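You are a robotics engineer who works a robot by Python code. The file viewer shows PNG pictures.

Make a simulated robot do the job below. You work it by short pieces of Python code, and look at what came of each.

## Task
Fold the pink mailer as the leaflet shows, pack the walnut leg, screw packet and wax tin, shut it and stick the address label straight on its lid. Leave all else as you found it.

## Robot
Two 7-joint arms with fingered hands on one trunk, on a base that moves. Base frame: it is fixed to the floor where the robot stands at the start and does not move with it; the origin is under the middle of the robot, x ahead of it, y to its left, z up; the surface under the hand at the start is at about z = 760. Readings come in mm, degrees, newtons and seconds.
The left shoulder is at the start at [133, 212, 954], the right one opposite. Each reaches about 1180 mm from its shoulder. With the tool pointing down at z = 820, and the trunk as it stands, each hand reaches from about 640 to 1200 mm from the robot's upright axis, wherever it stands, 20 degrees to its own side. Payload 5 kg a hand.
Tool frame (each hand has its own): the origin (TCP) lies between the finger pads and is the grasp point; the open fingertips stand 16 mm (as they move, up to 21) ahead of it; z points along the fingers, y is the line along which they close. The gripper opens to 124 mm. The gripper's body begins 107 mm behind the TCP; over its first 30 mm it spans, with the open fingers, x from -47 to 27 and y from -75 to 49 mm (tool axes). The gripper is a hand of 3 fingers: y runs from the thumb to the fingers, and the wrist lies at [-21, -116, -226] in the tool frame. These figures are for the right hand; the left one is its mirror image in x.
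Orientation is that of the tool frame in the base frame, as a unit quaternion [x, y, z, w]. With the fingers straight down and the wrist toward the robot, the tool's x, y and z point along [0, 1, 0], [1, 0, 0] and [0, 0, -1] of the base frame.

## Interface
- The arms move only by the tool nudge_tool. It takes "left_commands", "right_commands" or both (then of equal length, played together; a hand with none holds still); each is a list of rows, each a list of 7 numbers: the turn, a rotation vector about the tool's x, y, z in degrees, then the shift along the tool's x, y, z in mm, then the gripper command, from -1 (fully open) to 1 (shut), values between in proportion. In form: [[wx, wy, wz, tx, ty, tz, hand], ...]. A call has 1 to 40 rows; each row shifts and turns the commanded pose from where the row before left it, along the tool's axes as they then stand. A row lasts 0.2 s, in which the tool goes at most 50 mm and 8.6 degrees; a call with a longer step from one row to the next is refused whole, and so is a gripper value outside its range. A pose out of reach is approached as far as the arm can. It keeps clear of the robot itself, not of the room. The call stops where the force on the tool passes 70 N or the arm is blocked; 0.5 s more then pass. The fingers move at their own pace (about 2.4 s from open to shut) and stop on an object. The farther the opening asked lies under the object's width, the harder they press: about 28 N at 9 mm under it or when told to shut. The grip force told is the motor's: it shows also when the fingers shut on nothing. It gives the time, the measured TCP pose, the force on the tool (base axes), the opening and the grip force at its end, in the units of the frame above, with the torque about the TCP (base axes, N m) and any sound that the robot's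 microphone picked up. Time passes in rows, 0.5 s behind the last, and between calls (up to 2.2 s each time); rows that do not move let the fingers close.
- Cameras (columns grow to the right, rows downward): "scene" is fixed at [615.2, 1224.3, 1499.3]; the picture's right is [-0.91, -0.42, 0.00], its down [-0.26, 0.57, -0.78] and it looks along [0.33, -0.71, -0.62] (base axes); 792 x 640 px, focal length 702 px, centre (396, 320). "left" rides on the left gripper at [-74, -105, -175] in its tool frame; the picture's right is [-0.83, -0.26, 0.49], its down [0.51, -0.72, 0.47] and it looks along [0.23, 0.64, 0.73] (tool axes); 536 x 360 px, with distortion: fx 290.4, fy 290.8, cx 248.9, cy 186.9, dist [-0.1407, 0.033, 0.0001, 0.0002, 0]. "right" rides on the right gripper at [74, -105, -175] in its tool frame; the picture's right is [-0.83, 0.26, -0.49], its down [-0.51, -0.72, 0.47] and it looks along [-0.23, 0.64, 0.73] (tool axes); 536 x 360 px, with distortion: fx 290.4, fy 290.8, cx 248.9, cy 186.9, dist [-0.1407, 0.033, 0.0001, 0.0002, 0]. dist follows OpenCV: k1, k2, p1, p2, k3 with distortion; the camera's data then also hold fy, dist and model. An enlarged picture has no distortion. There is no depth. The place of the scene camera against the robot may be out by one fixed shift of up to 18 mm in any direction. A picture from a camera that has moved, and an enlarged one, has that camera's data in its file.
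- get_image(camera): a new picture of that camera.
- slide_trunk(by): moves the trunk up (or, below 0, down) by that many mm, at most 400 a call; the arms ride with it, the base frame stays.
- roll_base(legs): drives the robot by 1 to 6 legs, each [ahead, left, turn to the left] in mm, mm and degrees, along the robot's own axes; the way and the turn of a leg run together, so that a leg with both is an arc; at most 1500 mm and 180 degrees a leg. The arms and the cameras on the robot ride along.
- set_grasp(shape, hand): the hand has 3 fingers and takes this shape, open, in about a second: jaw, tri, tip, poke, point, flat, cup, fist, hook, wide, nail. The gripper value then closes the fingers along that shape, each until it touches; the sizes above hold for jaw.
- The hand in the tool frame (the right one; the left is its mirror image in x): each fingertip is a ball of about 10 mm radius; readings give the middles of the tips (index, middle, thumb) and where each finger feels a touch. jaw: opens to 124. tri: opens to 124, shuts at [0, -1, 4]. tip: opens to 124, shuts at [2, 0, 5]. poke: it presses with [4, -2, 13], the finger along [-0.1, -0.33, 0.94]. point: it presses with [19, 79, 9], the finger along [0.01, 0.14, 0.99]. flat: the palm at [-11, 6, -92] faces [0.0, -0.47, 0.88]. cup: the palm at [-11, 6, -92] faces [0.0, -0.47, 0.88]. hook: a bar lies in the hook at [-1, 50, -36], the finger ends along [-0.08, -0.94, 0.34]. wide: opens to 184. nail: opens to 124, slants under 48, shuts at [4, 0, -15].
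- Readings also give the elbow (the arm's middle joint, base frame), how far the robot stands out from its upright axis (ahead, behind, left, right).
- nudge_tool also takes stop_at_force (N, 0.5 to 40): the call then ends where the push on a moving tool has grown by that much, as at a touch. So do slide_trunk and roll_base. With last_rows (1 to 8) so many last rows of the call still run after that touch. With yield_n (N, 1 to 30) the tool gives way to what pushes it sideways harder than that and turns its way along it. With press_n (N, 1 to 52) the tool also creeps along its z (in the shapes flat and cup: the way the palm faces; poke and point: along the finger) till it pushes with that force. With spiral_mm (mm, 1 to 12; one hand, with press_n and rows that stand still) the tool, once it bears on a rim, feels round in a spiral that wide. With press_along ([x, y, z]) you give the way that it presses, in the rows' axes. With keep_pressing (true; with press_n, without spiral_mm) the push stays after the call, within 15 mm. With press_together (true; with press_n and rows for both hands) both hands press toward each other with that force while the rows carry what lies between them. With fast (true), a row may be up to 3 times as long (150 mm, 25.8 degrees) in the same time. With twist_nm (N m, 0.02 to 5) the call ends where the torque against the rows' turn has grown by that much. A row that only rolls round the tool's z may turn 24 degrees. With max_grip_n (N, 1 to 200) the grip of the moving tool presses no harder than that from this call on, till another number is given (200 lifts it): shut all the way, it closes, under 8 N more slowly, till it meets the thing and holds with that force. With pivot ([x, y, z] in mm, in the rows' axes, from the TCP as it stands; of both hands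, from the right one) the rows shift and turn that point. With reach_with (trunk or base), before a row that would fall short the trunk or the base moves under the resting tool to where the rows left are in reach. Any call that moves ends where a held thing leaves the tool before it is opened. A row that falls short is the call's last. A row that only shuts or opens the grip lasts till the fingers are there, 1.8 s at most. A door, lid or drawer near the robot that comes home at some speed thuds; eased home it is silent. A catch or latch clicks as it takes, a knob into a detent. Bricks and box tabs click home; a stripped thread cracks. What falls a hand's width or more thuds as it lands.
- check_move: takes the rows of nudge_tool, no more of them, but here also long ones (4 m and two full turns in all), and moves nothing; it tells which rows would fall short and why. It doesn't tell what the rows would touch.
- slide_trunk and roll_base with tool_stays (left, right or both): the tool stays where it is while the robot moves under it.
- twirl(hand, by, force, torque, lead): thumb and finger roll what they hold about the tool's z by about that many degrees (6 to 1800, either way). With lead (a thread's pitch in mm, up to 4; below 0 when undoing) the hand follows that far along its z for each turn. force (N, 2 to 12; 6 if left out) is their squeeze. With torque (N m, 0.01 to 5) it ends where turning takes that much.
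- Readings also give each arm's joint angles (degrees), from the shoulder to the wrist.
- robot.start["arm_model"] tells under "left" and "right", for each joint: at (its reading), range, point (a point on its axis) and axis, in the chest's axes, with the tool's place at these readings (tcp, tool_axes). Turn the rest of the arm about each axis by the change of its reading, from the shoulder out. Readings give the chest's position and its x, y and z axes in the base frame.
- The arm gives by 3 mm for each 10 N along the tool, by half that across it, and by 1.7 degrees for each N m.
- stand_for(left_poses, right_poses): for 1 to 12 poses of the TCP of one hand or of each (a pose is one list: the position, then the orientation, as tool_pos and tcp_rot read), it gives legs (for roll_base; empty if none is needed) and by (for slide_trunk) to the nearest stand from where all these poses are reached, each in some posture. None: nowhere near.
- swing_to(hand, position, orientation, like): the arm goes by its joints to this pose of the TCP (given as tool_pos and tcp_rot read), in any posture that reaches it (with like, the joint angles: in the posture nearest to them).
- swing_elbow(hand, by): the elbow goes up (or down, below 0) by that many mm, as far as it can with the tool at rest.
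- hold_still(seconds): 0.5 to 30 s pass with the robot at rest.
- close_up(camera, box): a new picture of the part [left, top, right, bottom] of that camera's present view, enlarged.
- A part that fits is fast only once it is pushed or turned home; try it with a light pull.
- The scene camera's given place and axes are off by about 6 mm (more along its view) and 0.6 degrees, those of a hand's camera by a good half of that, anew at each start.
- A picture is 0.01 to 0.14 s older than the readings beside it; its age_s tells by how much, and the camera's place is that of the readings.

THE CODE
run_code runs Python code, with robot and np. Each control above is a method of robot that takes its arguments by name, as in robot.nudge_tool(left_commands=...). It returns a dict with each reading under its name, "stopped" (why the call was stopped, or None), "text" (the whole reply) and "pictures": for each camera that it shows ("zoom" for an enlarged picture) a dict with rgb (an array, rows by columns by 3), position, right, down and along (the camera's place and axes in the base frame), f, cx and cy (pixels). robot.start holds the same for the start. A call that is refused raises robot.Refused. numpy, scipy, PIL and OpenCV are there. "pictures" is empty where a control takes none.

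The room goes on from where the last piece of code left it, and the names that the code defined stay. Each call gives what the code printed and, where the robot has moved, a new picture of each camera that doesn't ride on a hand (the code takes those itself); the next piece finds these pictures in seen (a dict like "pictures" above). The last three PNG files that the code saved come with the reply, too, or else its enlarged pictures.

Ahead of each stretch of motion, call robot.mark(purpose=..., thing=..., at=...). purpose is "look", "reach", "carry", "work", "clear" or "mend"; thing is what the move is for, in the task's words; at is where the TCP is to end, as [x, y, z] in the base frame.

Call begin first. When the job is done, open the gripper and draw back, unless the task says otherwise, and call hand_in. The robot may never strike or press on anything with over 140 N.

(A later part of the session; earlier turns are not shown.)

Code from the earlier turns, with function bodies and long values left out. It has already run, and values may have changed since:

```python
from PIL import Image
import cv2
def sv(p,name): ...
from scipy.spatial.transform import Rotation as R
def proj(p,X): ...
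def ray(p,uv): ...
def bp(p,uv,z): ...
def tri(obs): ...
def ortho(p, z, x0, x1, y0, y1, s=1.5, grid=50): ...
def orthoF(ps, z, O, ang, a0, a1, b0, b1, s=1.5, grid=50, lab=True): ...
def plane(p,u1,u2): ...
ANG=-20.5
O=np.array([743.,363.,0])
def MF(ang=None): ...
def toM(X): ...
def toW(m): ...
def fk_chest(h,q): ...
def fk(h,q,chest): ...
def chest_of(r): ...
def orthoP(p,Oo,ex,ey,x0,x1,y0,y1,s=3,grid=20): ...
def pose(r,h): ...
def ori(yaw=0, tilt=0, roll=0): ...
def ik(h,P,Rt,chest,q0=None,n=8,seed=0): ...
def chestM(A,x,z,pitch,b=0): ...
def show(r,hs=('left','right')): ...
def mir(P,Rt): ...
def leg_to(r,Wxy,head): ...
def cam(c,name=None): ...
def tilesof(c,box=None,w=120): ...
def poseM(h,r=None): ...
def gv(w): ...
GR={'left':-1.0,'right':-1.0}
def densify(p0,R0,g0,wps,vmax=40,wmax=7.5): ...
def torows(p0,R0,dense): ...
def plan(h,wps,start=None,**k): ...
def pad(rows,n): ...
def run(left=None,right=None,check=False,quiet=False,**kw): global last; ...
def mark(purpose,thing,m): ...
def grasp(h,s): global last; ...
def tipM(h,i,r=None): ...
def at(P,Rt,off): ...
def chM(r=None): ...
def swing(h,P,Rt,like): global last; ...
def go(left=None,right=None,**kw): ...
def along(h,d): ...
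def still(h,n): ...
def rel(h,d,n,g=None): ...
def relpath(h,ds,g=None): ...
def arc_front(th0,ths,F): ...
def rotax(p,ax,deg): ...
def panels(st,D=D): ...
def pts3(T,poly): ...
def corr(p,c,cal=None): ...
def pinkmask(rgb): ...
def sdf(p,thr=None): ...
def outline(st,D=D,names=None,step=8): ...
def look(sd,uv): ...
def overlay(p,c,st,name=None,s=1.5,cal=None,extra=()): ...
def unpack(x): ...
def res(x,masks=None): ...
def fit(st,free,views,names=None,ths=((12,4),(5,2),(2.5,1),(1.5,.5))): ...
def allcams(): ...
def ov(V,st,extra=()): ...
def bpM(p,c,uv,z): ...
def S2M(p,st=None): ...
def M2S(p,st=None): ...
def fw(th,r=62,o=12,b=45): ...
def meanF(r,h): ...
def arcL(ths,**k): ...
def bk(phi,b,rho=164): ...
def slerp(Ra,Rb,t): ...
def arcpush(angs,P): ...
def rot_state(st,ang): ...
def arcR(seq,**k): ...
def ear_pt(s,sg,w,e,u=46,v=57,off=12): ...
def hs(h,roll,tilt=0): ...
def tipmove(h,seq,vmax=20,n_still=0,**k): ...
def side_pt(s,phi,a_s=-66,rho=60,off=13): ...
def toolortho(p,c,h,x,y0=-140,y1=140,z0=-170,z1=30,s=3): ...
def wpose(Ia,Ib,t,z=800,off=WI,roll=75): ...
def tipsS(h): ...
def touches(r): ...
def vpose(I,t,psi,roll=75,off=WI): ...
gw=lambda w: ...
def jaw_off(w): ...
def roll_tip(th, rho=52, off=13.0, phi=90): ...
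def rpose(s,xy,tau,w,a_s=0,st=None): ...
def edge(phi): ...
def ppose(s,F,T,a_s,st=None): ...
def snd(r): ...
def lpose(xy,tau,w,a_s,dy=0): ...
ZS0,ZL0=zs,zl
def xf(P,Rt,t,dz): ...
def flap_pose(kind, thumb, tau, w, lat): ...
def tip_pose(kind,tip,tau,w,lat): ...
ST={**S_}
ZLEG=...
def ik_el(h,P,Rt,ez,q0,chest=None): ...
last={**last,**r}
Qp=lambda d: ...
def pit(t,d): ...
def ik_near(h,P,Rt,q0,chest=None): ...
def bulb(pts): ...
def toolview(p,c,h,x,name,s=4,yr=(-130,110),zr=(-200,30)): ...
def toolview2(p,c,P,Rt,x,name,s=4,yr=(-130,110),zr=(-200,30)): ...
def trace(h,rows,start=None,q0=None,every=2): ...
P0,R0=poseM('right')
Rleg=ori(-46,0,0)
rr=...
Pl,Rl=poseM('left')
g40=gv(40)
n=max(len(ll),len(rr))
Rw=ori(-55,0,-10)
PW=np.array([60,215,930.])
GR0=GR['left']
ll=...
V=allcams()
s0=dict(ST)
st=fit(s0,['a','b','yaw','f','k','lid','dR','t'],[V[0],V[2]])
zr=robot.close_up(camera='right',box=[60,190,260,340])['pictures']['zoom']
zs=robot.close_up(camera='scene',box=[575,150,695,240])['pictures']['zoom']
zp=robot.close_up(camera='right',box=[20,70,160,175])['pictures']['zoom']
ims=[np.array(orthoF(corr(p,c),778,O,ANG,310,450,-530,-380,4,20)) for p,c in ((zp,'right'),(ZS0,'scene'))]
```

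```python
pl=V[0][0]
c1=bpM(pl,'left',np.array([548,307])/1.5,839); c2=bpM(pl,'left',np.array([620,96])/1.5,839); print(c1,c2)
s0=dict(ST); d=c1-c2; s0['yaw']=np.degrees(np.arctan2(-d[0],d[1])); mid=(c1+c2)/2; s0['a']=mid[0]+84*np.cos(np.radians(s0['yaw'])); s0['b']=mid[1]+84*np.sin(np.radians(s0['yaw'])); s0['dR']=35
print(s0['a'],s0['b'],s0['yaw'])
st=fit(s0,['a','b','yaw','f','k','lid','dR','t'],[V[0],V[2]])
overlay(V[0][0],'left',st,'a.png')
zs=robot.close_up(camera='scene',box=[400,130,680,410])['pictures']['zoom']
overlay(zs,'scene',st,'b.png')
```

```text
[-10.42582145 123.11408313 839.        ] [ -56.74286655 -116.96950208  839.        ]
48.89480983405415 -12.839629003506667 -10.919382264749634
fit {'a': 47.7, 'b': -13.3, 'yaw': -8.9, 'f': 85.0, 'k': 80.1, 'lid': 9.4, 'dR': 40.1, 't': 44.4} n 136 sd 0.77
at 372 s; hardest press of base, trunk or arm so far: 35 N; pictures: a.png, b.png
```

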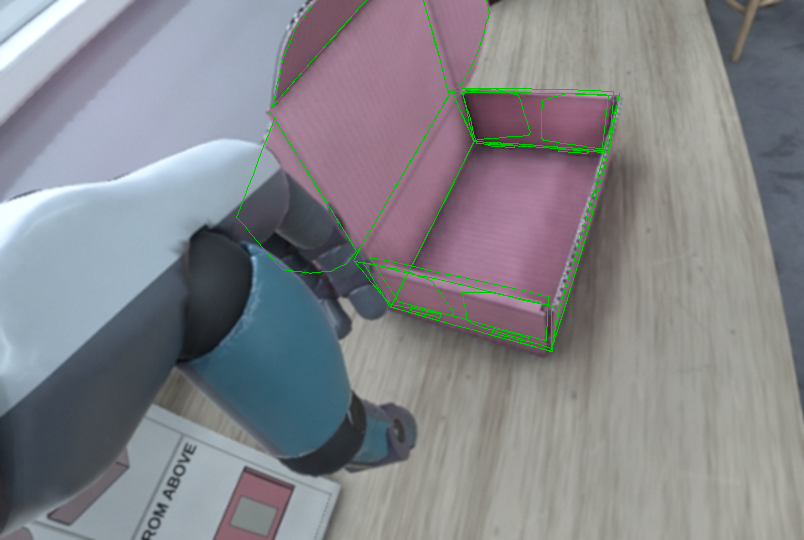

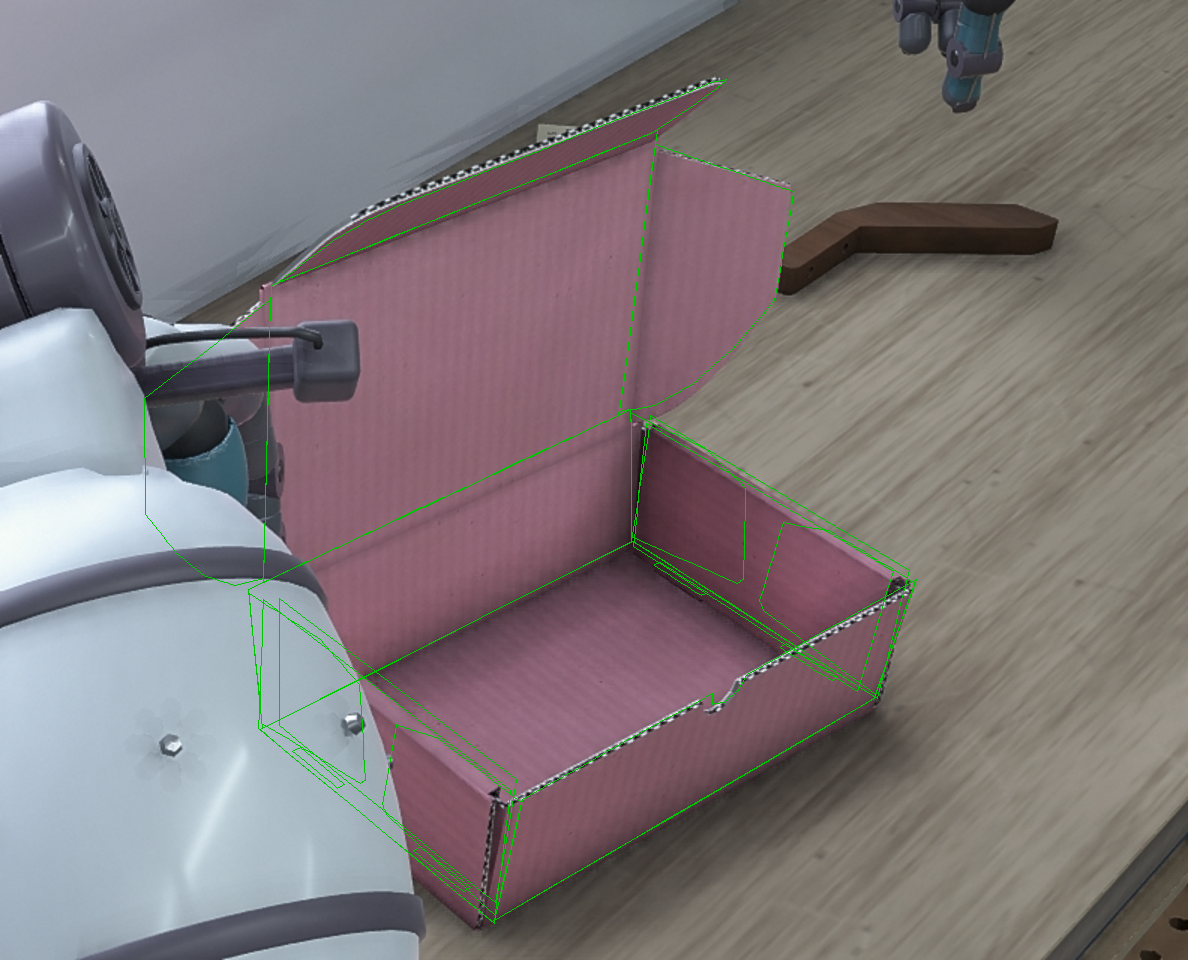

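```python
zl=robot.close_up(camera='left',box=[160,0,460,260])['pictures']['zoom']
s0=dict(st); s0.update(k=87,f=86,lid=2,a=45,b=-9)
st2=fit(s0,['a','b','yaw','lid','dR','t'],[V[0],V[2]],ths=((4,2),(2.5,1),(1.5,.5)))
st3=fit(s0,['a','b','yaw','lid','dR','t'],[V[0]],ths=((4,2),(2.5,1),(1.5,.5)))
st4=fit(s0,['a','b','yaw','lid','dR','t'],[V[2]],ths=((4,2),(2.5,1),(1.5,.5)))
overlay(zl,'left',st2,'a.png'); overlay(zs,'scene',st2,'b.png')
```

```text
fit {'a': 47.1, 'b': -12.3, 'yaw': -7.9, 'lid': 1.8, 'dR': 34.5, 't': 42.0} n 108 sd 0.74
fit {'a': 47.6, 'b': -13.7, 'yaw': -8.0, 'lid': 3.0, 'dR': 40.1, 't': 44.4} n 43 sd 0.76
fit {'a': 46.5, 'b': -11.8, 'yaw': -7.6, 'lid': 2.1, 'dR': 33.8, 't': 41.1} n 70 sd 0.76
at 372 s; hardest press of base, trunk or arm so far: 35 N; pictures: a.png, b.png
```

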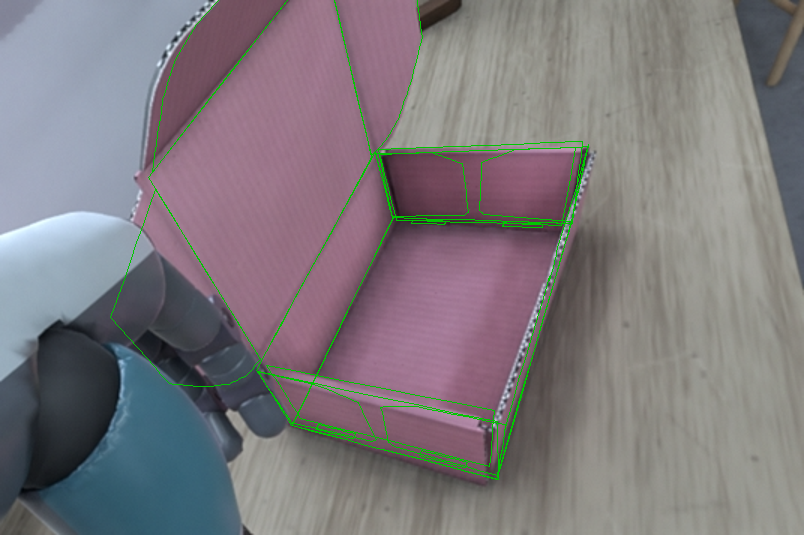

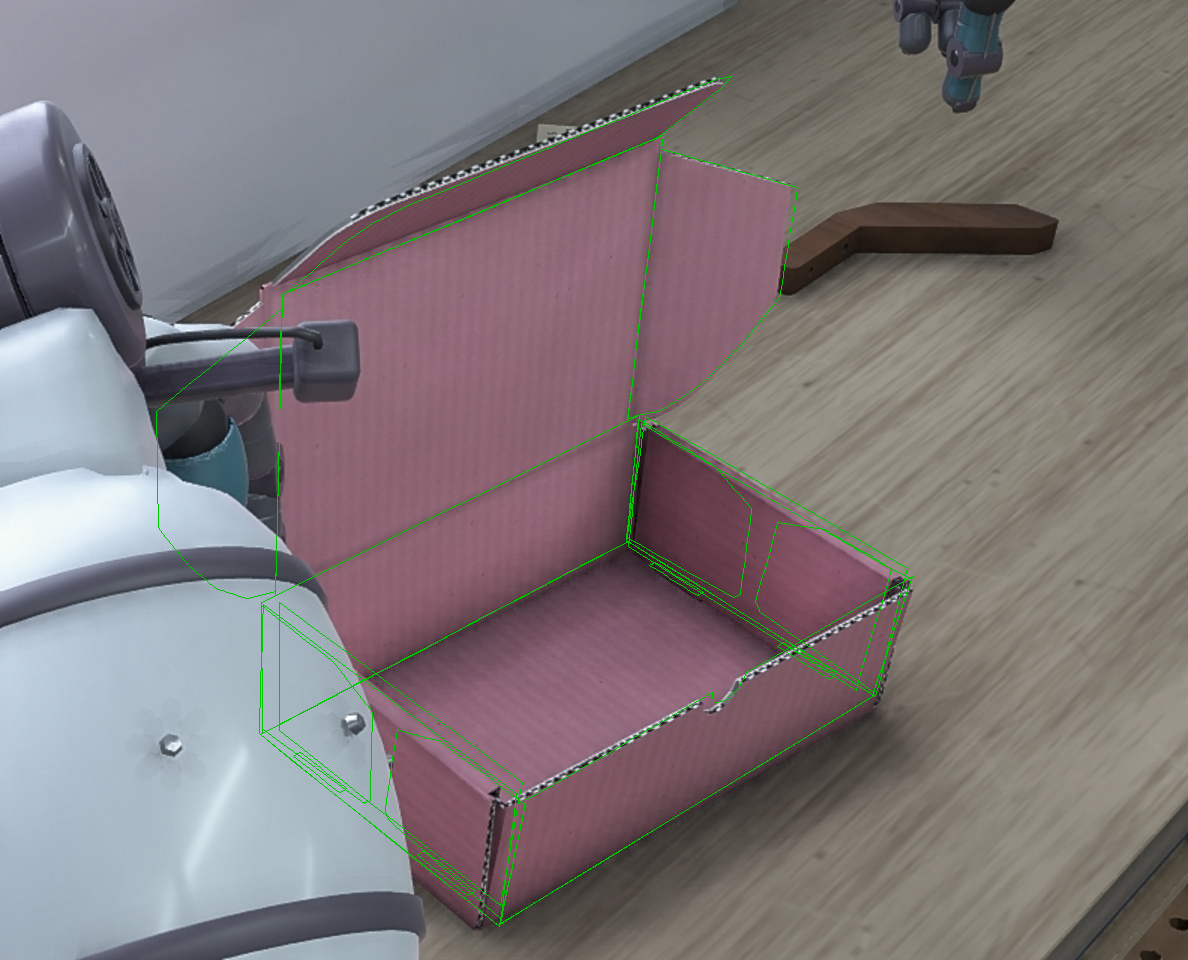

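```python
pts_={'A':((497,424),(497,802)),'B':((595,152),(912,590)),'C':((137,178),(262,288)),'D':((375,152),(637,424)),'E':((490,484),(480,927)),'Fl':((392,221),(632,548))}
def triM(*obs):
    A=np.zeros((3,3)); b=np.zeros(3); L=[]
    for p,c,uv in obs:
        q=corr(p,c); o=toM(q['position']); d=toM(bp(q,np.array(uv,float),q['position'][2]-100))-o; d/=np.linalg.norm(d)
        Mx=np.eye(3)-np.outer(d,d); A+=Mx; b+=Mx@o; L.append((Mx,o))
    X=np.linalg.solve(A,b); return X,[round(float(np.linalg.norm(Mx@(X-o))),1) for Mx,o in L]
for k,(ul,us) in pts_.items():
    ul=np.array(ul)/1.5; us=np.array(us)/1.5
    X,e=triM((zl,'left',ul),(zs,'scene',us)); zz={'A':839,'B':839,'C':994,'D':839,'E':760,'Fl':763}[k]
    print(k,X.round(1),e,bpM(zl,'left',ul,zz).round(1),bpM(zs,'scene',us,zz).round(1))
```

```text
A [-13.5 127.1 839.6] [3.7, 3.7] [-15.3 123.  839. ] [-12.2 130.8 839. ]
B [ -58.1 -115.8  836.5] [0.2, 0.2] [ -57.9 -112.   839. ] [ -59.4 -112.8  839. ]
C [164.1  82.8 989.4] [1.4, 1.4] [157.4  87.9 994. ] [159.1  90.5 994. ]
D [ 111.7 -143.   838.4] [1.8, 1.8] [ 112.7 -145.2  839. ] [ 109.4 -139.3  839. ]
E [-10.  127.  762.7] [1.2, 1.2] [-10.5 124.8 760. ] [ -8.  125.9 760. ]
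Fl [ 116.  -163.6  745.4] [0.5, 0.5] [ 108.9 -142.   763. ] [ 103.9 -143.2  763. ]
at 372 s; hardest press of base, trunk or arm so far: 35 N; pictures: none, as the robot has not moved
```

```python
ST.update(a=48,b=-10,yaw=-10.3,k=86,f=86,lid=2,dR=36,t=44)
Rleg=ori(-47.7,0,0); PL_=np.array([138.6,-558.5,778.])
mark('reach','walnut leg',PL_)
rr=plan('right',[(PL_+[2,3,40],Rleg,gv(50),30),(PL_+[0,0,10],Rleg,gv(50),15),(PL_,Rleg,gv(50),6)])
r=go(right=rr)
p=cam('right','a.png'); print(touches(r))
im=np.array(orthoF(corr(p,'right'),779,O,ANG,80,240,-620,-400,3,20)); 
for i in range(3):
    t=tipM('right',i); print(t.round(1)); cv2.circle(im,(int((-400-t[1])*3),int((240-t[0])*3)),30,(255,0,0),1)
Image.fromarray(im).save('b.png')
```

```text
t 374.5 stopped: None
right M [ 136.1 -561.   779.5] y [ 0.68 -0.74 -0.  ] z [-0.01 -0.   -1.  ] F [ 1.  -0.4  0.3] w 47.3 gf 0.1 q [64, 46, -20, 88, 20, -86, 57]
  | right joints allow a turn about the tool's z of: [130.0, -160.0]
  | hardest press of base, trunk or arm so far: 35 N
  | stops so far: 2
[]
[ 165.  -580.3  774.4]
[ 147.9 -595.8  774.4]
[ 111.6 -534.7  774.7]
at 375 s; hardest press of base, trunk or arm so far: 35 N; pictures: scene, a.png, b.png
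```

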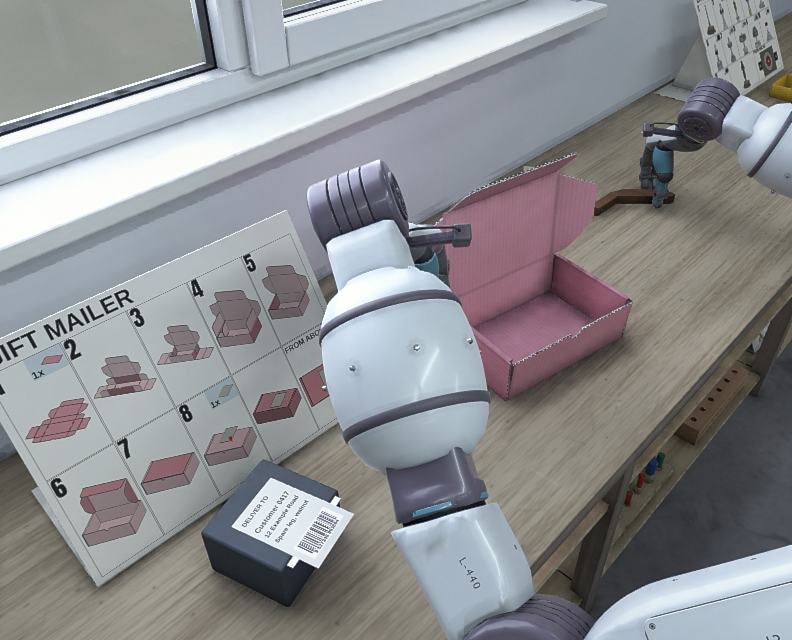

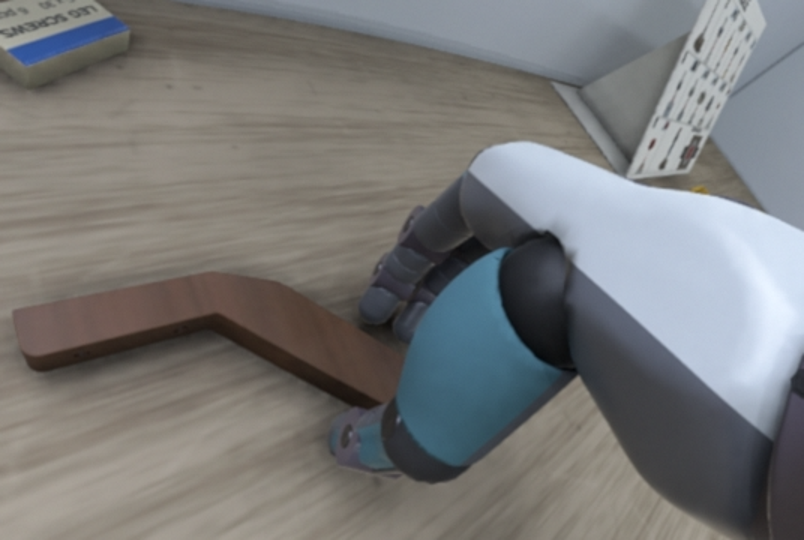

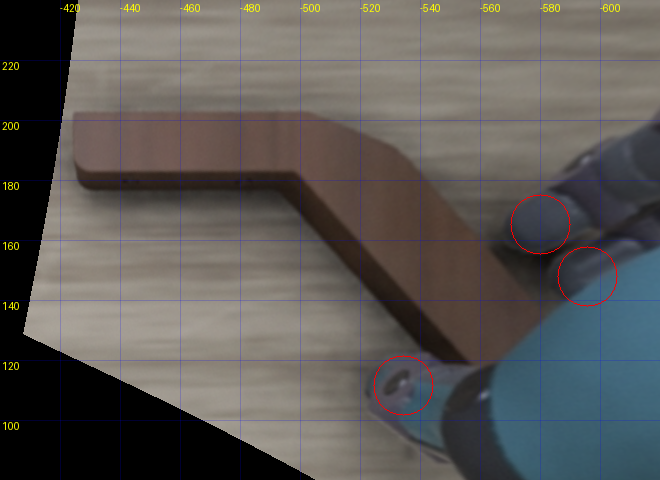

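```python
rr=rel('right',[3.7,3.3,-3],1)+[[0,0,0,0,0,0,1]]*3
r=run(right=rr,max_grip_n=25); print(touches(r), r['right_fingertips'])
```

```text
t 376.4 stopped: None
right M [ 138.1 -557.1  777. ] y [ 0.68 -0.74 -0.  ] z [-0. -0. -1.] F [-1.  -0.2  0.6] w 25.0 gf 24.5 q [64, 46, -20, 88, 20, -86, 57]
  | left_mean force: [0.44, 0.07, -0.13]
  | right_mean force: [-0.28, 0.37, -0.01]
  | right_touch: [[8.8, 15.4, 4.9], [-14.8, 14.9, 4.6], [0.1, -15.5, 2.4]]
  | right joints allow a turn about the tool's z of: [130.0, -160.0]
  | hardest press of base, trunk or arm so far: 35 N
  | stops so far: 2
['right_touch: [[8.8, 15.4, 4.9], [-14.8, 14.9, 4.6], [0.1, -15.5, 2.4]]'] [[8.6, 21.9, 5.0], [-16.6, 21.4, 5.2], [0.6, -21.9, 3.4]]
at 376 s; hardest press of base, trunk or arm so far: 35 N; pictures: scene
```

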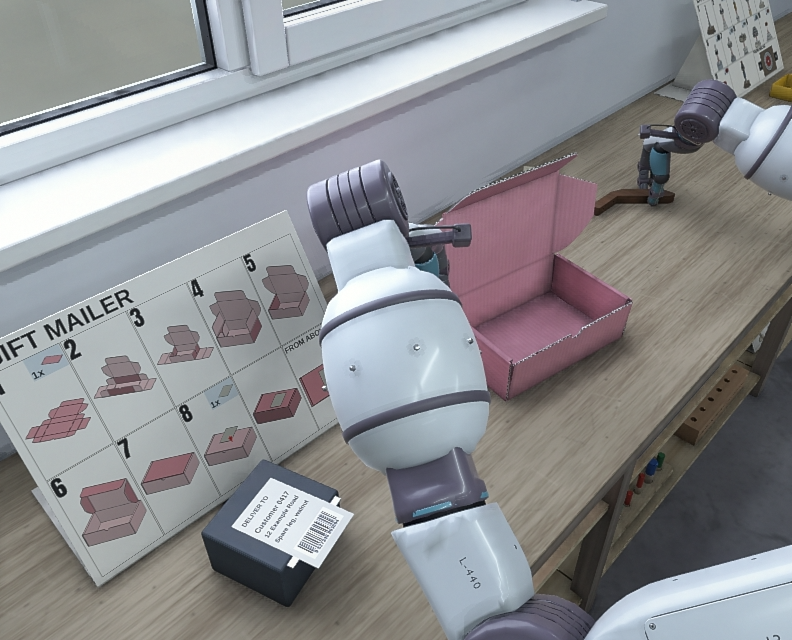

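```python
def handpts(h,w):
    # spheres (x,y,z,r,name) of the right hand in tool axes; mirrored for the left
    S=[]; yt=w/2+9.5
    def seg(a,b,r0,r1,nm,n=4):
        for t in np.linspace(0,1,n): S.append((*(np.array(a)*(1-t)+np.array(b)*t),r0*(1-t)+r1*t,nm))
    for x,nm in ((9,'index'),(-16,'middle')):
        M_=np.array([35.,-100]); T=np.array([yt,5.]); d=np.linalg.norm(T-M_); u=(T-M_)/d; nrm=np.array([u[1],-u[0]])
        l1,l2=59,57.5; s=(l1*l1-l2*l2+d*d)/(2*d); hh=np.sqrt(max(l1*l1-s*s,0)); Pp=M_+u*s+nrm*hh; Dp=Pp+(T-Pp)*0.63+nrm*4
        seg((x,*M_),(x,*Pp),13,11,nm+'1',5); seg((x,*Pp),(x,*Dp),11,10.5,nm+'2'); seg((x,*Dp),(x,*T),10.5,10,nm+'tip',3)
    ym=-(38+0.26*w*(1 if w<60 else 60/w)); yi=-(yt+ (14 if w<70 else 14-(w-70)*0.4))
    seg((3,-30,-108),(2,ym,-68),22,16,'thumb1'); seg((2,ym,-68),(0,yi,-24),15,12,'thumb2'); seg((0,yi,-24),(0,-yt,3),12,10,'thumbtip',3)
    for x in (-22,12): seg((x,32,-108),(x-8,-60,-148),17,22,'palm',7)
    S.append((-21,-85,-165,40,'flange')); S.append((-21,-116,-226,60,'wrist')); S.append((74,-105,-175,24,'cam')); S.append((40,-100,-180,14,'camarm'))
    A=np.array([s[:4] for s in S],float)
    if h=='left': A[:,0]*=-1
    return A,[s[4] for s in S]
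def polydist(T,poly,X):
    Y=pts3(T,poly); o=Y[0]; e1=Y[1]-o; e1=e1/np.linalg.norm(e1)
    nn=np.zeros(3)
    for i in range(1,len(Y)-1): nn+=np.cross(Y[i]-o,Y[i+1]-o)
    nn/=np.linalg.norm(nn); e2=np.cross(nn,e1)
    Q=np.stack([(Y-o)@e1,(Y-o)@e2],1).astype(np.float32); p=np.stack([(X-o)@e1,(X-o)@e2],1); dz=(X-o)@nn
    dd=np.array([max(0,-cv2.pointPolygonTest(Q.reshape(-1,1,2),(float(a),float(b)),True)) for a,b in p])
    return np.hypot(dd,dz)-1.5
def clear(h,P,Rt,w,st=None,load=None,skip=(),top=3):
    A,nm=handpts(h,w)
    if load is not None: A=np.vstack([A,load]); nm=nm+['load']*len(load)
    X=P+A[:,:3]@Rt.T; out=[]
    for n,(T,poly,fl) in panels(st or ST).items():
        if n in skip: continue
        d=polydist(T,poly,X)-A[:,3]; i=int(np.argmin(d)); out.append((round(float(d[i])),n,nm[i]))
    d=437-X[:,0]-A[:,3]; i=int(np.argmin(d)); out.append((round(float(d[i])),'roomwall',nm[i]))
    out.sort(); return out[:top]
def path(h,rows,start=None):
    P,Rt=start or poseM(h); L=[]
    for r_ in rows:
        P=P+Rt@np.array(r_[3:6]); Rt=Rt@R.from_rotvec(np.radians(r_[:3])).as_matrix(); L.append((P,Rt,(1-r_[6])*62))
    return L
def chk(h,rows,w=None,st=None,load=None,skip=(),start=None,every=1):
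    L=path(h,rows,start); q=np.array(last[h+'_joint angles'],float)
    for i,(P,Rt,ww) in enumerate(L):
        q,e,pts=ik_near(h,P,Rt,q)
        if i%every==0 or i==len(L)-1: print(i,M2S(P).round(),clear(h,P,Rt,w or ww,st,load,skip),'bulb',bulb(pts)[1],'' if e<1 else 'IKERR %.0f'%e)
P0,R0=poseM('right')
legM=np.array([(203,-424),(183,-424),(183,-460),(183,-498),(150,-528),(105,-568),(101,-584),(129,-586),(160,-560),(191,-531),(203,-500),(203,-460)],float)
LEG=np.array([[*(R0.T@(np.array([a,b,z])-P0)),0] for a,b in legM for z in (760,779)])
Rin=ori(ST['yaw']-20,0,0); Rs=R.from_euler('z',ST['yaw'],degrees=True).as_matrix()
fin=S2M([10,-57,780]); print(np.array([M2S(fin+Rin@l[:3]) for l in LEG[::2]]).round())
rr=plan('right',[(P0+[0,0,15],R0,1,10),(P0+[-25,35,65],R0,1,30),(S2M([-20,-330,880]),slerp(R0,Rin,.7),1,45),(S2M([-38,-190,882]),Rin,1,45),(S2M([-25,-90,880]),Rin,1,40),(S2M([-8,-57,872]),Rin,1,25)])
chk('right',rr,w=26,load=LEG)
print(clear('right',fin,Rin,40,load=LEG,top=8))
```

```text
[[  6.  91. 763.]
 [-12.  82. 763.]
 [  5.  50. 763.]
 [ 23.  16. 763.]
 [  7. -26. 763.]
 [-14. -82. 763.]
 [-11. -98. 763.]
 [ 15. -87. 763.]
 [ 31. -49. 763.]
 [ 45.  -9. 763.]
 [ 41.  24. 763.]
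 [ 23.  59. 763.]]
0 [ 187. -522.  784.] [(225, 'dR', 'cam'), (234, 'roomwall', 'load'), (265, 'lid', 'cam')] bulb 191 
1 [ 187. -522.  792.] [(225, 'dR', 'cam'), (234, 'roomwall', 'load'), (265, 'lid', 'cam')] bulb 196 
2 [ 176. -512.  809.] [(212, 'dR', 'cam'), (242, 'roomwall', 'load'), (253, 'lid', 'cam')] bulb 206 
3 [ 166. -502.  825.] [(201, 'dR', 'cam'), (242, 'lid', 'cam'), (245, 't', 'cam')] bulb 217 
4 [ 156. -492.  842.] [(192, 'dR', 'cam'), (231, 'lid', 'cam'), (235, 't', 'cam')] bulb 227 
5 [ 126. -465.  848.] [(162, 'dR', 'cam'), (205, 'lid', 'cam'), (208, 't', 'cam')] bulb 228 
6 [  97. -438.  855.] [(137, 'dR', 'cam'), (173, 'oR', 'load'), (174, 'ekR', 'load')] bulb 230 
7 [  68. -411.  861.] [(112, 'dR', 'load'), (140, 'oR', 'load'), (141, 'ekR', 'load')] bulb 232 
8 [  39. -384.  867.] [(77, 'dR', 'load'), (112, 'oR', 'load'), (113, 'ekR', 'load')] bulb 236 
9 [   9. -357.  874.] [(55, 'dR', 'load'), (85, 'oR', 'load'), (88, 'ekR', 'load')] bulb 239 
10 [ -20. -330.  880.] [(61, 'oR', 'load'), (64, 'dR', 'load'), (67, 'efR', 'load')] bulb 242 
11 [ -25. -295.  880.] [(31, 'oR', 'load'), (36, 'iR', 'load'), (38, 'efR', 'load')] bulb 236 
12 [ -29. -260.  881.] [(23, 'iR', 'load'), (23, 'oR', 'load'), (27, 'efR', 'load')] bulb 244 
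13 [ -34. -225.  882.] [(23, 'iR', 'load'), (24, 'oR', 'load'), (28, 'efR', 'load')] bulb 253 
14 [ -38. -190.  882.] [(24, 'iR', 'load'), (25, 'oR', 'load'), (30, 'efR', 'load')] bulb 262 
15 [ -34. -157.  881.] [(17, 'dR', 'index1'), (23, 'oR', 'load'), (24, 'iR', 'load')] bulb 269 
16 [ -29. -123.  881.] [(22, 'iR', 'load'), (23, 'dR', 'middle1'), (24, 'oR', 'load')] bulb 276 
17 [-25. -90. 880.] [(21, 'iR', 'load'), (22, 'oR', 'load'), (26, 'efR', 'load')] bulb 280 
18 [-17. -74. 876.] [(18, 'iR', 'load'), (20, 'oR', 'load'), (23, 'efR', 'load')] bulb 277 
19 [ -8. -57. 872.] [(23, 'iR', 'load'), (29, 'iL', 'load'), (29, 'oR', 'load')] bulb 274 
[(-1, 'base', 'load'), (4, 'k', 'index1'), (10, 'lid', 'index1'), (14, 'iR', 'middle1'), (19, 'ekR', 'middle1'), (20, 'oR', 'middle1'), (24, 'efR', 'load'), (24, 'slot-1R', 'load')]
at 376 s; hardest press of base, trunk or arm so far: 35 N; pictures: none, as the robot has not moved
```

```python
mark('carry','walnut leg',S2M([9,-55,780]))
r=go(right=rr); print(touches(r))
V=allcams()
P,Rt=poseM('right'); ex=[P+Rt@l[:3] for l in LEG]
overlay(V[0][0],'left',ST,'a.png',extra=ex); overlay(V[1][0],'right',ST,'b.png',extra=ex)
```

```text
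t 381.0 stopped: None
right M [ 32.4 -63.6 872.9] y [ 0.86 -0.51  0.  ] z [ 0. -0. -1.] F [ 0.3 -0.3 -0.6] w 24.4 gf 25.7 q [97, 32, -72, 115, 35, -112, 97]
  | right_touch: [[7.7, 14.8, 4.8], [-16.0, 14.9, 3.2], [-1.5, -15.4, 2.8]]
  | right joints allow a turn about the tool's z of: [70.0, -270.0]
  | hardest press of base, trunk or arm so far: 35 N
  | stops so far: 2
['right_touch: [[7.7, 14.8, 4.8], [-16.0, 14.9, 3.2], [-1.5, -15.4, 2.8]]']
at 381 s; hardest press of base, trunk or arm so far: 35 N; pictures: scene, a.png, b.png
```

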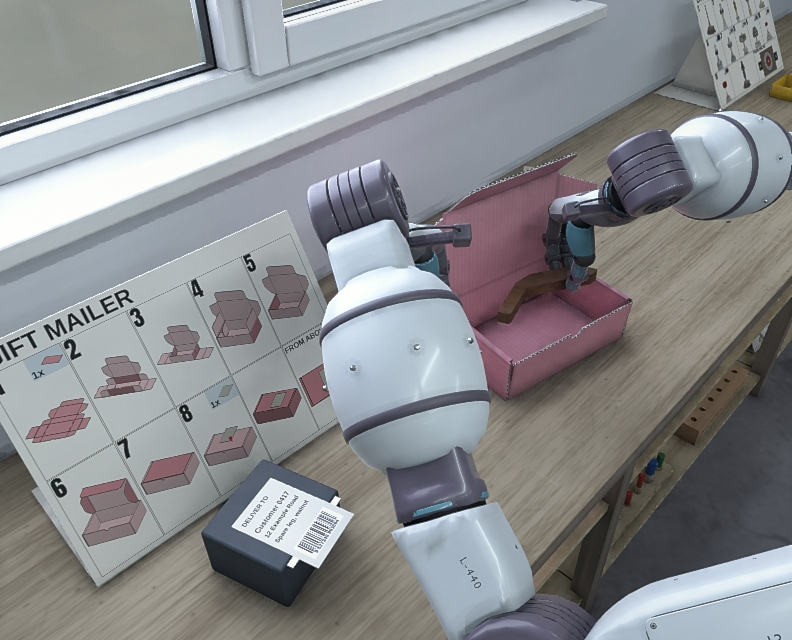

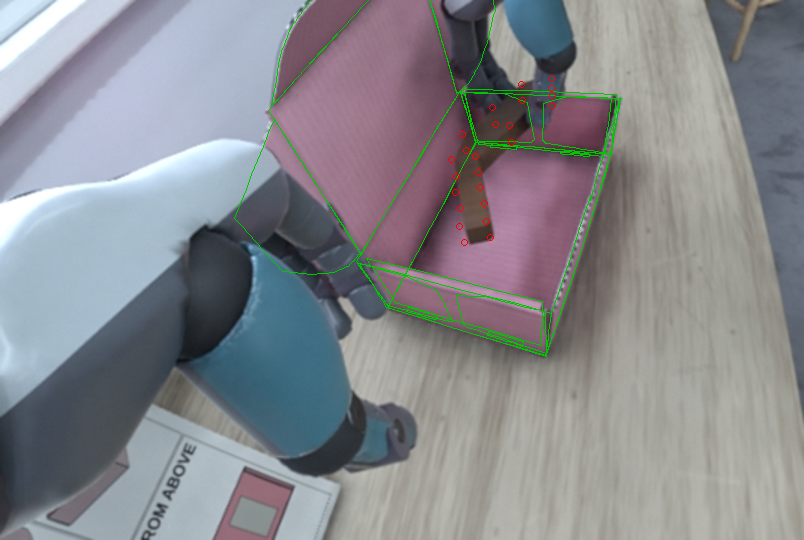

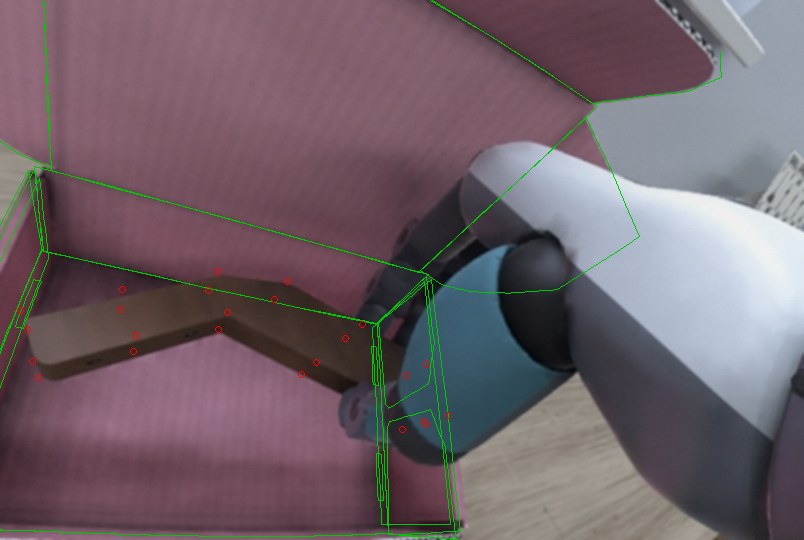

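```python
rr=plan('right',[(S2M([5,-56,840]),Rin,1,18),(S2M([9,-56,796]),Rin,1,16),(S2M([9,-56,781]),Rin,1,5)])
r=go(right=rr); print(touches(r), M2S(poseM('right')[0]).round(1))
V=allcams()
P,Rt=poseM('right'); ex=[P+Rt@l[:3] for l in LEG]
overlay(V[0][0],'left',ST,'a.png',extra=ex); overlay(V[1][0],'right',ST,'b.png',extra=ex)
PK=np.array([376,-460.5,777.])
for hd in (33,-57,123):
  for tl,ro in ((0,0),(5,0),(0,8),(0,-8),(0,15),(0,-15),(0,25),(0,-25)):
    Rt=ori(hd,tl,ro); q,e,pts=ik_near('right',PK,Rt,[74,44,-22,90,22,-96,54+hd+46])
    print(hd,tl,ro,q.round(),round(e,1),clear('right',PK,Rt,58 if hd==33 else 84,top=1),pts[3].round())
```

```text
t 382.9 stopped: None
right M [ 45.5 -67.4 779. ] y [ 0.87 -0.5   0.  ] z [ 0.  0. -1.] F [-0.2 -0.3  2.3] w 24.3 gf 24.8 q [92, 32, -76, 110, 29, -103, 98]
  | right_touch: [[8.4, 15.2, 4.4], [-15.6, 14.3, 4.7], [-1.2, -15.1, 2.1]]
  | right joints allow a turn about the tool's z of: [70.0, -260.0]
  | hardest press of base, trunk or arm so far: 35 N
  | stops so far: 2
['right_touch: [[8.4, 15.2, 4.4], [-15.6, 14.3, 4.7], [-1.2, -15.1, 2.1]]'] [  7.8 -57.  779. ]
33 0 0 [107.  23. -44.   9.  80. -57. -60.] 26.6 [(-11, 'roomwall', 'middle1')] [-150. -380. 1086.]
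33 5 0 [106.  24. -44.   9.  87. -56. -64.] 19.5 [(-7, 'roomwall', 'middle1')] [-154. -387. 1081.]
33 0 8 [107.  24. -52.   9.  92. -60. -58.] 46.2 [(-14, 'roomwall', 'middle1')] [-153. -388. 1085.]
33 0 -8 [106.  21. -30.   9.  62. -54. -62.] 7.3 [(-7, 'roomwall', 'middle1')] [-148. -372. 1085.]
33 0 15 [107.  25. -49.   9.  93. -63. -56.] 63.3 [(-17, 'roomwall', 'middle1')] [-156. -394. 1084.]
33 0 -15 [ 98.  24. -25.  27.  51. -55. -54.] 0.1 [(-4, 'roomwall', 'middle1')] [-174. -396. 1025.]
33 0 25 [106.  26. -43.   9.  92. -68. -53.] 87.4 [(-21, 'roomwall', 'middle1')] [-161. -403. 1079.]
33 0 -25 [ 93.  30. -40.  42.  51. -49. -42.] 0.0 [(1, 'roomwall', 'middle1')] [-205. -436.  996.]
-57 0 0 [102.  15. -34.  20.   5. -67.  61.] 0.1 [(6, 'roomwall', 'index1')] [-143. -326. 1051.]
-57 5 0 [ 98.  17. -35.  30.   1. -69.  65.] 0.0 [(9, 'roomwall', 'index1')] [-157. -342. 1018.]
-57 0 8 [ 95.  20. -29.  36.   7. -68.  64.] 0.0 [(12, 'roomwall', 'index2')] [-173. -368.  997.]
-57 0 -8 [108.  12. -49.   9.  14. -66.  60.] 14.8 [(0, 'roomwall', 'index1')] [-128. -291. 1086.]
-57 0 15 [ 90.  22. -26.  44.   8. -66.  66.] 0.0 [(13, 'roomwall', 'index2')] [-195. -387.  967.]
-57 0 -15 [107.  10. -37.   9.  -1. -69.  57.] 31.1 [(-7, 'roomwall', 'palm')] [-127. -282. 1086.]
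-57 0 25 [ 84.  24. -20.  51.  10. -61.  69.] 0.0 [(14, 'roomwall', 'indextip')] [-224. -404.  932.]
-57 0 -25 [107.   9. -36.   9.  -7. -73.  54.] 54.4 [(-24, 'roomwall', 'cam')] [-126. -271. 1083.]
123 0 0 [121.   1. 117.  44. -90. -89. 172.] 212.6 [(-80, 'roomwall', 'wrist')] [-116. -263. 1154.]
123 5 0 [121.   3. 117.  42. -90. -92. 172.] 224.2 [(-90, 'roomwall', 'wrist')] [-117. -271. 1152.]
123 0 8 [119.  -1. 110.  45. -90. -92. 172.] 236.7 [(-106, 'roomwall', 'wrist')] [-115. -243. 1145.]
123 0 -8 [122.   4. 123.  42. -90. -87. 172.] 188.4 [(-53, 'roomwall', 'wrist')] [-118. -283. 1159.]
123 0 15 [117.  -3. 103.  45. -90. -95. 172.] 257.3 [(-128, 'roomwall', 'wrist')] [-116. -229. 1133.]
123 0 -15 [122.   7. 128.  40. -90. -85. 172.] 167.5 [(-30, 'roomwall', 'wrist')] [-121. -302. 1159.]
123 0 25 [ 114.   -5.   92.   44.  -90. -101.  172.] 285.2 [(-158, 'roomwall', 'wrist')] [-118. -212. 1111.]
123 0 -25 [122.  11. 135.  36. -90. -84. 172.] 138.9 [(2, 'roomwall', 'wrist')] [-127. -331. 1153.]
at 383 s; hardest press of base, trunk or arm so far: 35 N; pictures: scene, a.png, b.png
```

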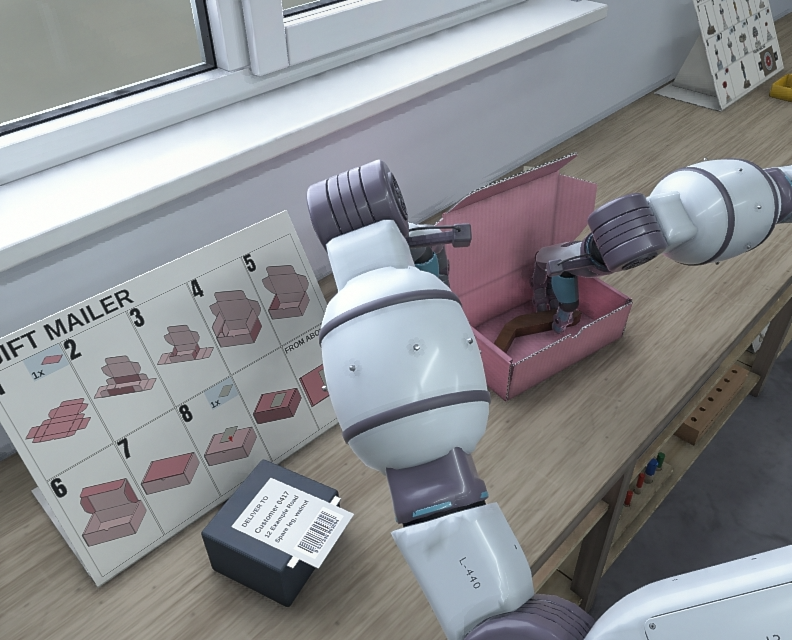

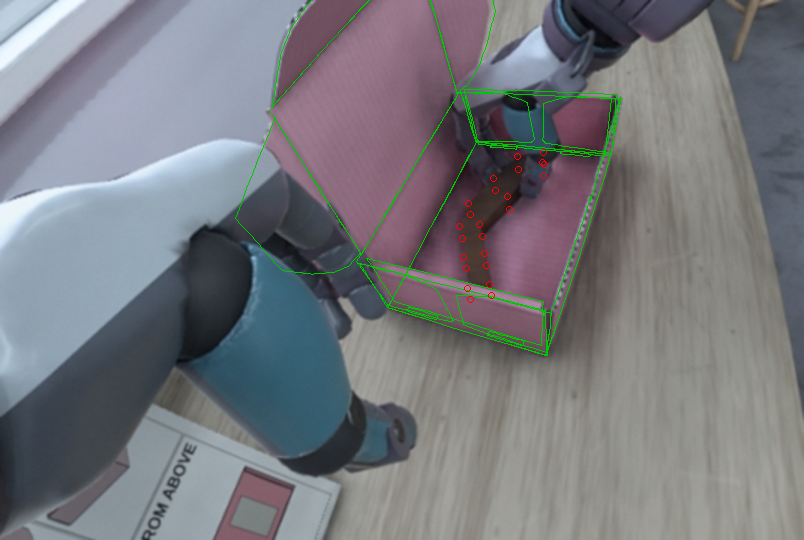

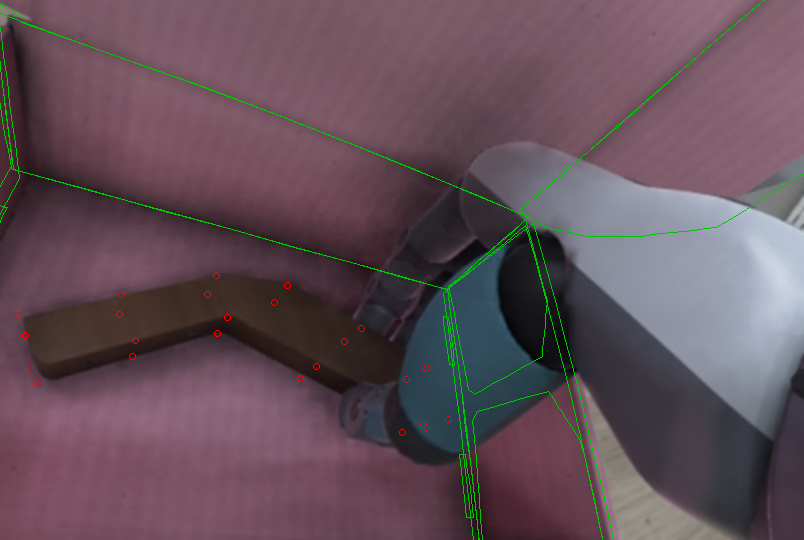

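```python
P,Rt=poseM('right')
im=np.array(orthoF(corr(V[1][0],'right'),782,toW([ST['a'],ST['b'],0]),ANG+ST['yaw'],-90,90,-130,130,3,20)); Image.fromarray(im).save('a.png')
legS=np.array([M2S(P+Rt@l[:3])[:2] for l in LEG[::2]])+[-2.5,0]
print(legS.round())
def pd2(poly,X):
    Q=np.asarray(poly,np.float32).reshape(-1,1,2); return np.array([-cv2.pointPolygonTest(Q,(float(a),float(b)),True) for a,b in X])
def rect(c,ps,L=69,W=44):
    u=np.array([np.cos(np.radians(ps)),np.sin(np.radians(ps))]); v=np.array([-u[1],u[0]])
    return np.array([c+u*i*L/2+v*j*W/2 for i,j in ((1,1),(1,0),(1,-1),(.5,-1),(0,-1),(-.5,-1),(-1,-1),(-1,0),(-1,1),(-.5,1),(0,1),(.5,1))])
def margins(c,ps,tl,ro,w,obst):
    A,nm=handpts('right',w); Rt=ori(ps,tl,ro); X=np.array([c[0],c[1],780.])+A[:,:3]@Rt.T; r=A[:,3]; m=[]
    hz=np.maximum(0,X[:,2]-839); lean=(X[:,2]-763)*0.07
    for d in (118-X[:,1],X[:,1]+118,X[:,0]+78+lean): m.append(np.min(np.where(hz>0,np.hypot(np.maximum(d,0),hz),d)-r+np.where(hz>r+10,50,0)))
    m.append(np.min(78+lean-X[:,0]-r))
    low=X[:,2]-r<783
    for o in obst: m.append(np.min(pd2(o,X[low,:2])-r[low]))
    return m
def score(x,leg,det=False):
    cp=x[:2]; ct=x[3:5]; pk=rect(cp,x[2])
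    m=margins(cp,x[2],0,6,77,[leg])+[pd2(leg,pk).min(),pd2(pk,leg).min(),pk[:,0].min()+74,110-np.abs(pk[:,1]).max()]
    m2=margins(ct,x[5],x[6],0,58,[leg,pk])+[pd2(leg,[ct])[0]-26.5,pd2(pk,[ct])[0]-26.5,ct[0]-26.5+74]
    if det: print(np.round(m),np.round(m2))
    return -min(m+m2)
from scipy.optimize import differential_evolution as de
for push in (0,25):
  for tb in ((20,130),(-130,-20)):
    leg=legS+[push,0]
    s=de(score,[(-60,10),(-70,70),(-110,-30),(-55,20),(-70,70),tb,(-5,5)],args=(leg,),maxiter=45,popsize=10,seed=1,polish=False,tol=1e-3)
    print(push,s.x.round(),round(-s.fun,1)); score(s.x,leg,True)
```

```text
[[  1.  91.]
 [-17.  82.]
 [ -0.  50.]
 [ 17.  16.]
 [  2. -26.]
 [-19. -82.]
 [-15. -98.]
 [ 11. -87.]
 [ 26. -49.]
 [ 40.  -9.]
 [ 36.  24.]
 [ 17.  59.]]
0 [-36.  45. -72. -42. -51.  68.  -1.] 5.1
[ 5. 83. 12. 81. 11.  9.  8.  6. 25.] [97.  5.  6. 75.  5.  5.  6. 31.  5.]
0 [-33.  52. -62. -45. -46. -88.   5.] 2.6
[ 3. 91.  6. 69.  4.  6.  6.  5. 17.] [90.  3. 10. 42.  5.  4. 10. 31.  3.]
25 [-26.  46. -58. -29. -51.  57.  -0.] 8.5
[11. 86.  9. 59. 18. 23. 24. 11. 23.] [101.  10.  10.  54.   9.   8.  18.  29.  18.]
25 [-21.  47. -56. -36. -32. -71.   5.] 11.4
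[12. 87. 13. 51. 11. 16. 17. 16. 22.] [78. 15. 15. 71. 12. 12. 30. 15. 12.]
at 383 s; hardest press of base, trunk or arm so far: 35 N; pictures: a.png
```

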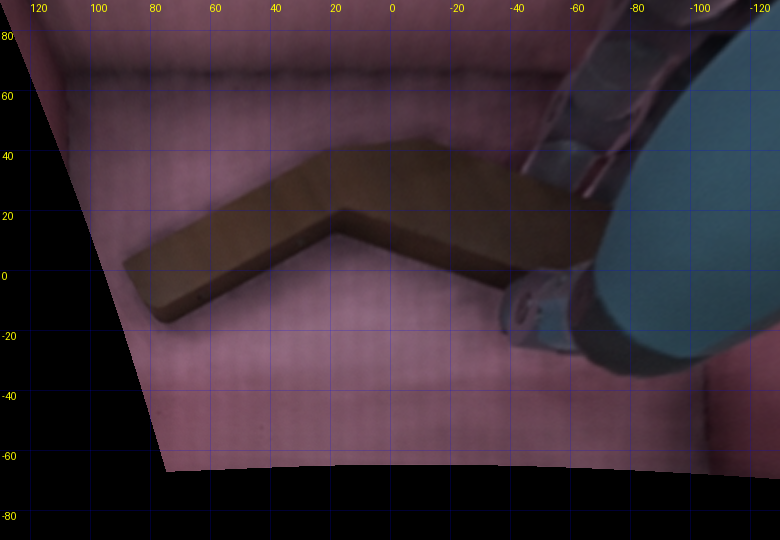

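```python
P0,R0=poseM('right'); g34=gv(35)
mark('clear','walnut leg',S2M([-35,-120,872]))
r=run(right=[[0,0,0,0,0,0,g34]],quiet=True); print(r['right_gripper_width'],r['stopped'])
Rpk=ori(-57,0,8); PK=np.array([375.5,-461,779.])
P0,R0=poseM('right')
rr=plan('right',[(P0+[0,0,25],R0,g34,13),(S2M([-2,-57,858]),R0,g34,30),(S2M([-36,-115,874]),R0,g34,35),(S2M([-38,-235,874]),slerp(R0,Rpk,.3),gv(60),45),(np.array([120,-385,865.]),slerp(R0,Rpk,.7),gv(80),48),(np.array([300,-440,840.]),Rpk,gv(80),48),(PK+[-6,1,36],Rpk,gv(80),30)])
chk('right',rr)
print(robot.check_move(right_commands=rr)['text'])
```

```text
36.0 None
0 [  7. -57. 791.] [(9, 'k', 'index1'), (10, 'lid', 'index1'), (12, 'base', 'middletip')] bulb 232 
1 [  7. -57. 804.] [(10, 'lid', 'index1'), (11, 'k', 'index1'), (16, 'iR', 'middle1')] bulb 242 
2 [  3. -57. 831.] [(15, 'lid', 'index1'), (20, 'iR', 'middle2'), (26, 'ekR', 'middle2')] bulb 261 
3 [ -2. -57. 858.] [(21, 'lid', 'index1'), (27, 'iR', 'middletip'), (34, 'oR', 'middletip')] bulb 281 
4 [-19. -86. 866.] [(11, 'iR', 'middletip'), (14, 'oR', 'middletip'), (26, 'ekR', 'middletip')] bulb 287 
5 [ -36. -115.  874.] [(18, 'iR', 'indextip'), (19, 'oR', 'indextip'), (27, 'efR', 'thumbtip')] bulb 294 
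6 [ -37. -155.  874.] [(16, 'dR', 'index1'), (25, 'oR', 'thumbtip'), (28, 'efR', 'thumbtip')] bulb 296 
7 [ -37. -195.  874.] [(40, 'dR', 'index1'), (52, 'oR', 'thumbtip'), (55, 'efR', 'thumbtip')] bulb 299 
8 [ -38. -235.  874.] [(77, 'dR', 'palm'), (85, 'oR', 'thumbtip'), (88, 'efR', 'thumbtip')] bulb 304 
9 [  -3. -259.  872.] [(84, 'dR', 'palm'), (95, 't', 'cam'), (106, 'oR', 'thumbtip')] bulb 305 
10 [  32. -283.  870.] [(76, 't', 'cam'), (86, 'dR', 'cam'), (115, 'lid', 'cam')] bulb 306 
11 [  68. -308.  869.] [(69, 'dR', 'cam'), (74, 't', 'cam'), (99, 'lid', 'cam')] bulb 307 
12 [ 103. -332.  867.] [(71, 'dR', 'cam'), (87, 't', 'cam'), (100, 'lid', 'cam')] bulb 307 
13 [ 138. -356.  865.] [(92, 'dR', 'cam'), (113, 't', 'cam'), (115, 'lid', 'cam')] bulb 306 
14 [ 185. -362.  859.] [(117, 'dR', 'cam'), (127, 'lid', 'cam'), (130, 't', 'cam')] bulb 300 
15 [ 231. -367.  852.] [(137, 'dR', 'wrist'), (152, 'lid', 'cam'), (155, 't', 'cam')] bulb 295 
16 [ 278. -373.  846.] [(131, 'roomwall', 'index1'), (156, 'dR', 'wrist'), (173, 'lid', 'wrist')] bulb 291 
17 [ 325. -378.  840.] [(88, 'roomwall', 'index1'), (183, 'dR', 'wrist'), (192, 'lid', 'wrist')] bulb 288 
18 [ 349. -380.  832.] [(65, 'roomwall', 'index1'), (197, 'dR', 'wrist'), (204, 'lid', 'wrist')] bulb 284 
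19 [ 373. -383.  823.] [(42, 'roomwall', 'index1'), (213, 'dR', 'wrist'), (218, 'lid', 'wrist')] bulb 281 
20 [ 397. -385.  815.] [(19, 'roomwall', 'index1'), (230, 'dR', 'wrist'), (233, 'lid', 'wrist')] bulb 279 
every row is in reach
right fingertips at the last pose, as now bent (base frame): [[944.0, -223.0, 812.0], [920.0, -227.0, 809.0], [922.0, -170.0, 813.0]]
at 384 s; hardest press of base, trunk or arm so far: 35 N; pictures: scene
```

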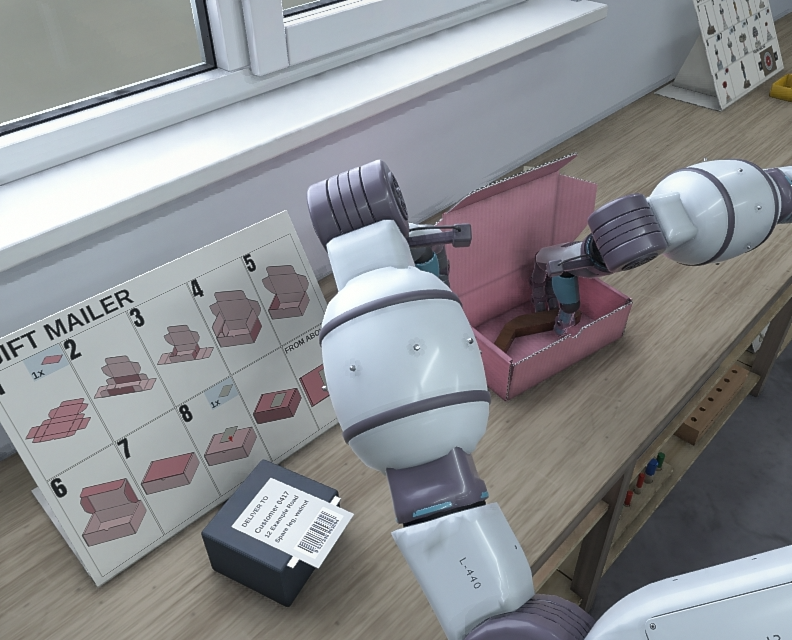

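```python
rr=plan('right',[(P0+[0,0,25],R0,g34,13),(S2M([-6,-57,868]),R0,g34,30),(S2M([-42,-112,882]),R0,g34,35),(S2M([-42,-235,878]),slerp(R0,Rpk,.3),gv(60),45),(np.array([120,-385,865.]),slerp(R0,Rpk,.7),gv(80),48),(np.array([300,-440,840.]),Rpk,gv(80),48),(PK+[-6,1,36],Rpk,gv(80),30)])
mark('reach','screw packet',PK)
r=go(right=rr)
V=allcams(); overlay(V[0][0],'left',ST,'a.png'); p=V[1][0]; Image.fromarray(p['rgb']).resize((804,540)).save('b.png')
im=np.array(orthoF(corr(p,'right'),775,O,ANG,310,450,-530,-380,4,20))
P,Rt=poseM('right')
for i in range(3):
    t=tipM('right',i)-P+PK; print(t.round(1)); cv2.circle(im,(int((-380-t[1])*4),int((450-t[0])*4)),36,(255,0,0),1)
Image.fromarray(im).save('c.png')
```

```text
t 389.7 stopped: None
right M [ 372.2 -459.8  813.5] y [ 0.54 -0.84  0.  ] z [ 0.11  0.07 -0.99] F [ 0.7 -0.6 -0.4] w 76.7 gf 0.0 q [107, 30, -75, 40, 42, -66, 78]
  | right joints allow a turn about the tool's z of: [20.0, -80.0]
  | hardest press of base, trunk or arm so far: 35 N
  | stops so far: 2
[ 409.9 -497.4  775.2]
[ 390.1 -510.   771.9]
[ 348.3 -417.9  775.8]
at 390 s; hardest press of base, trunk or arm so far: 35 N; pictures: scene, a.png, b.png, c.png
```

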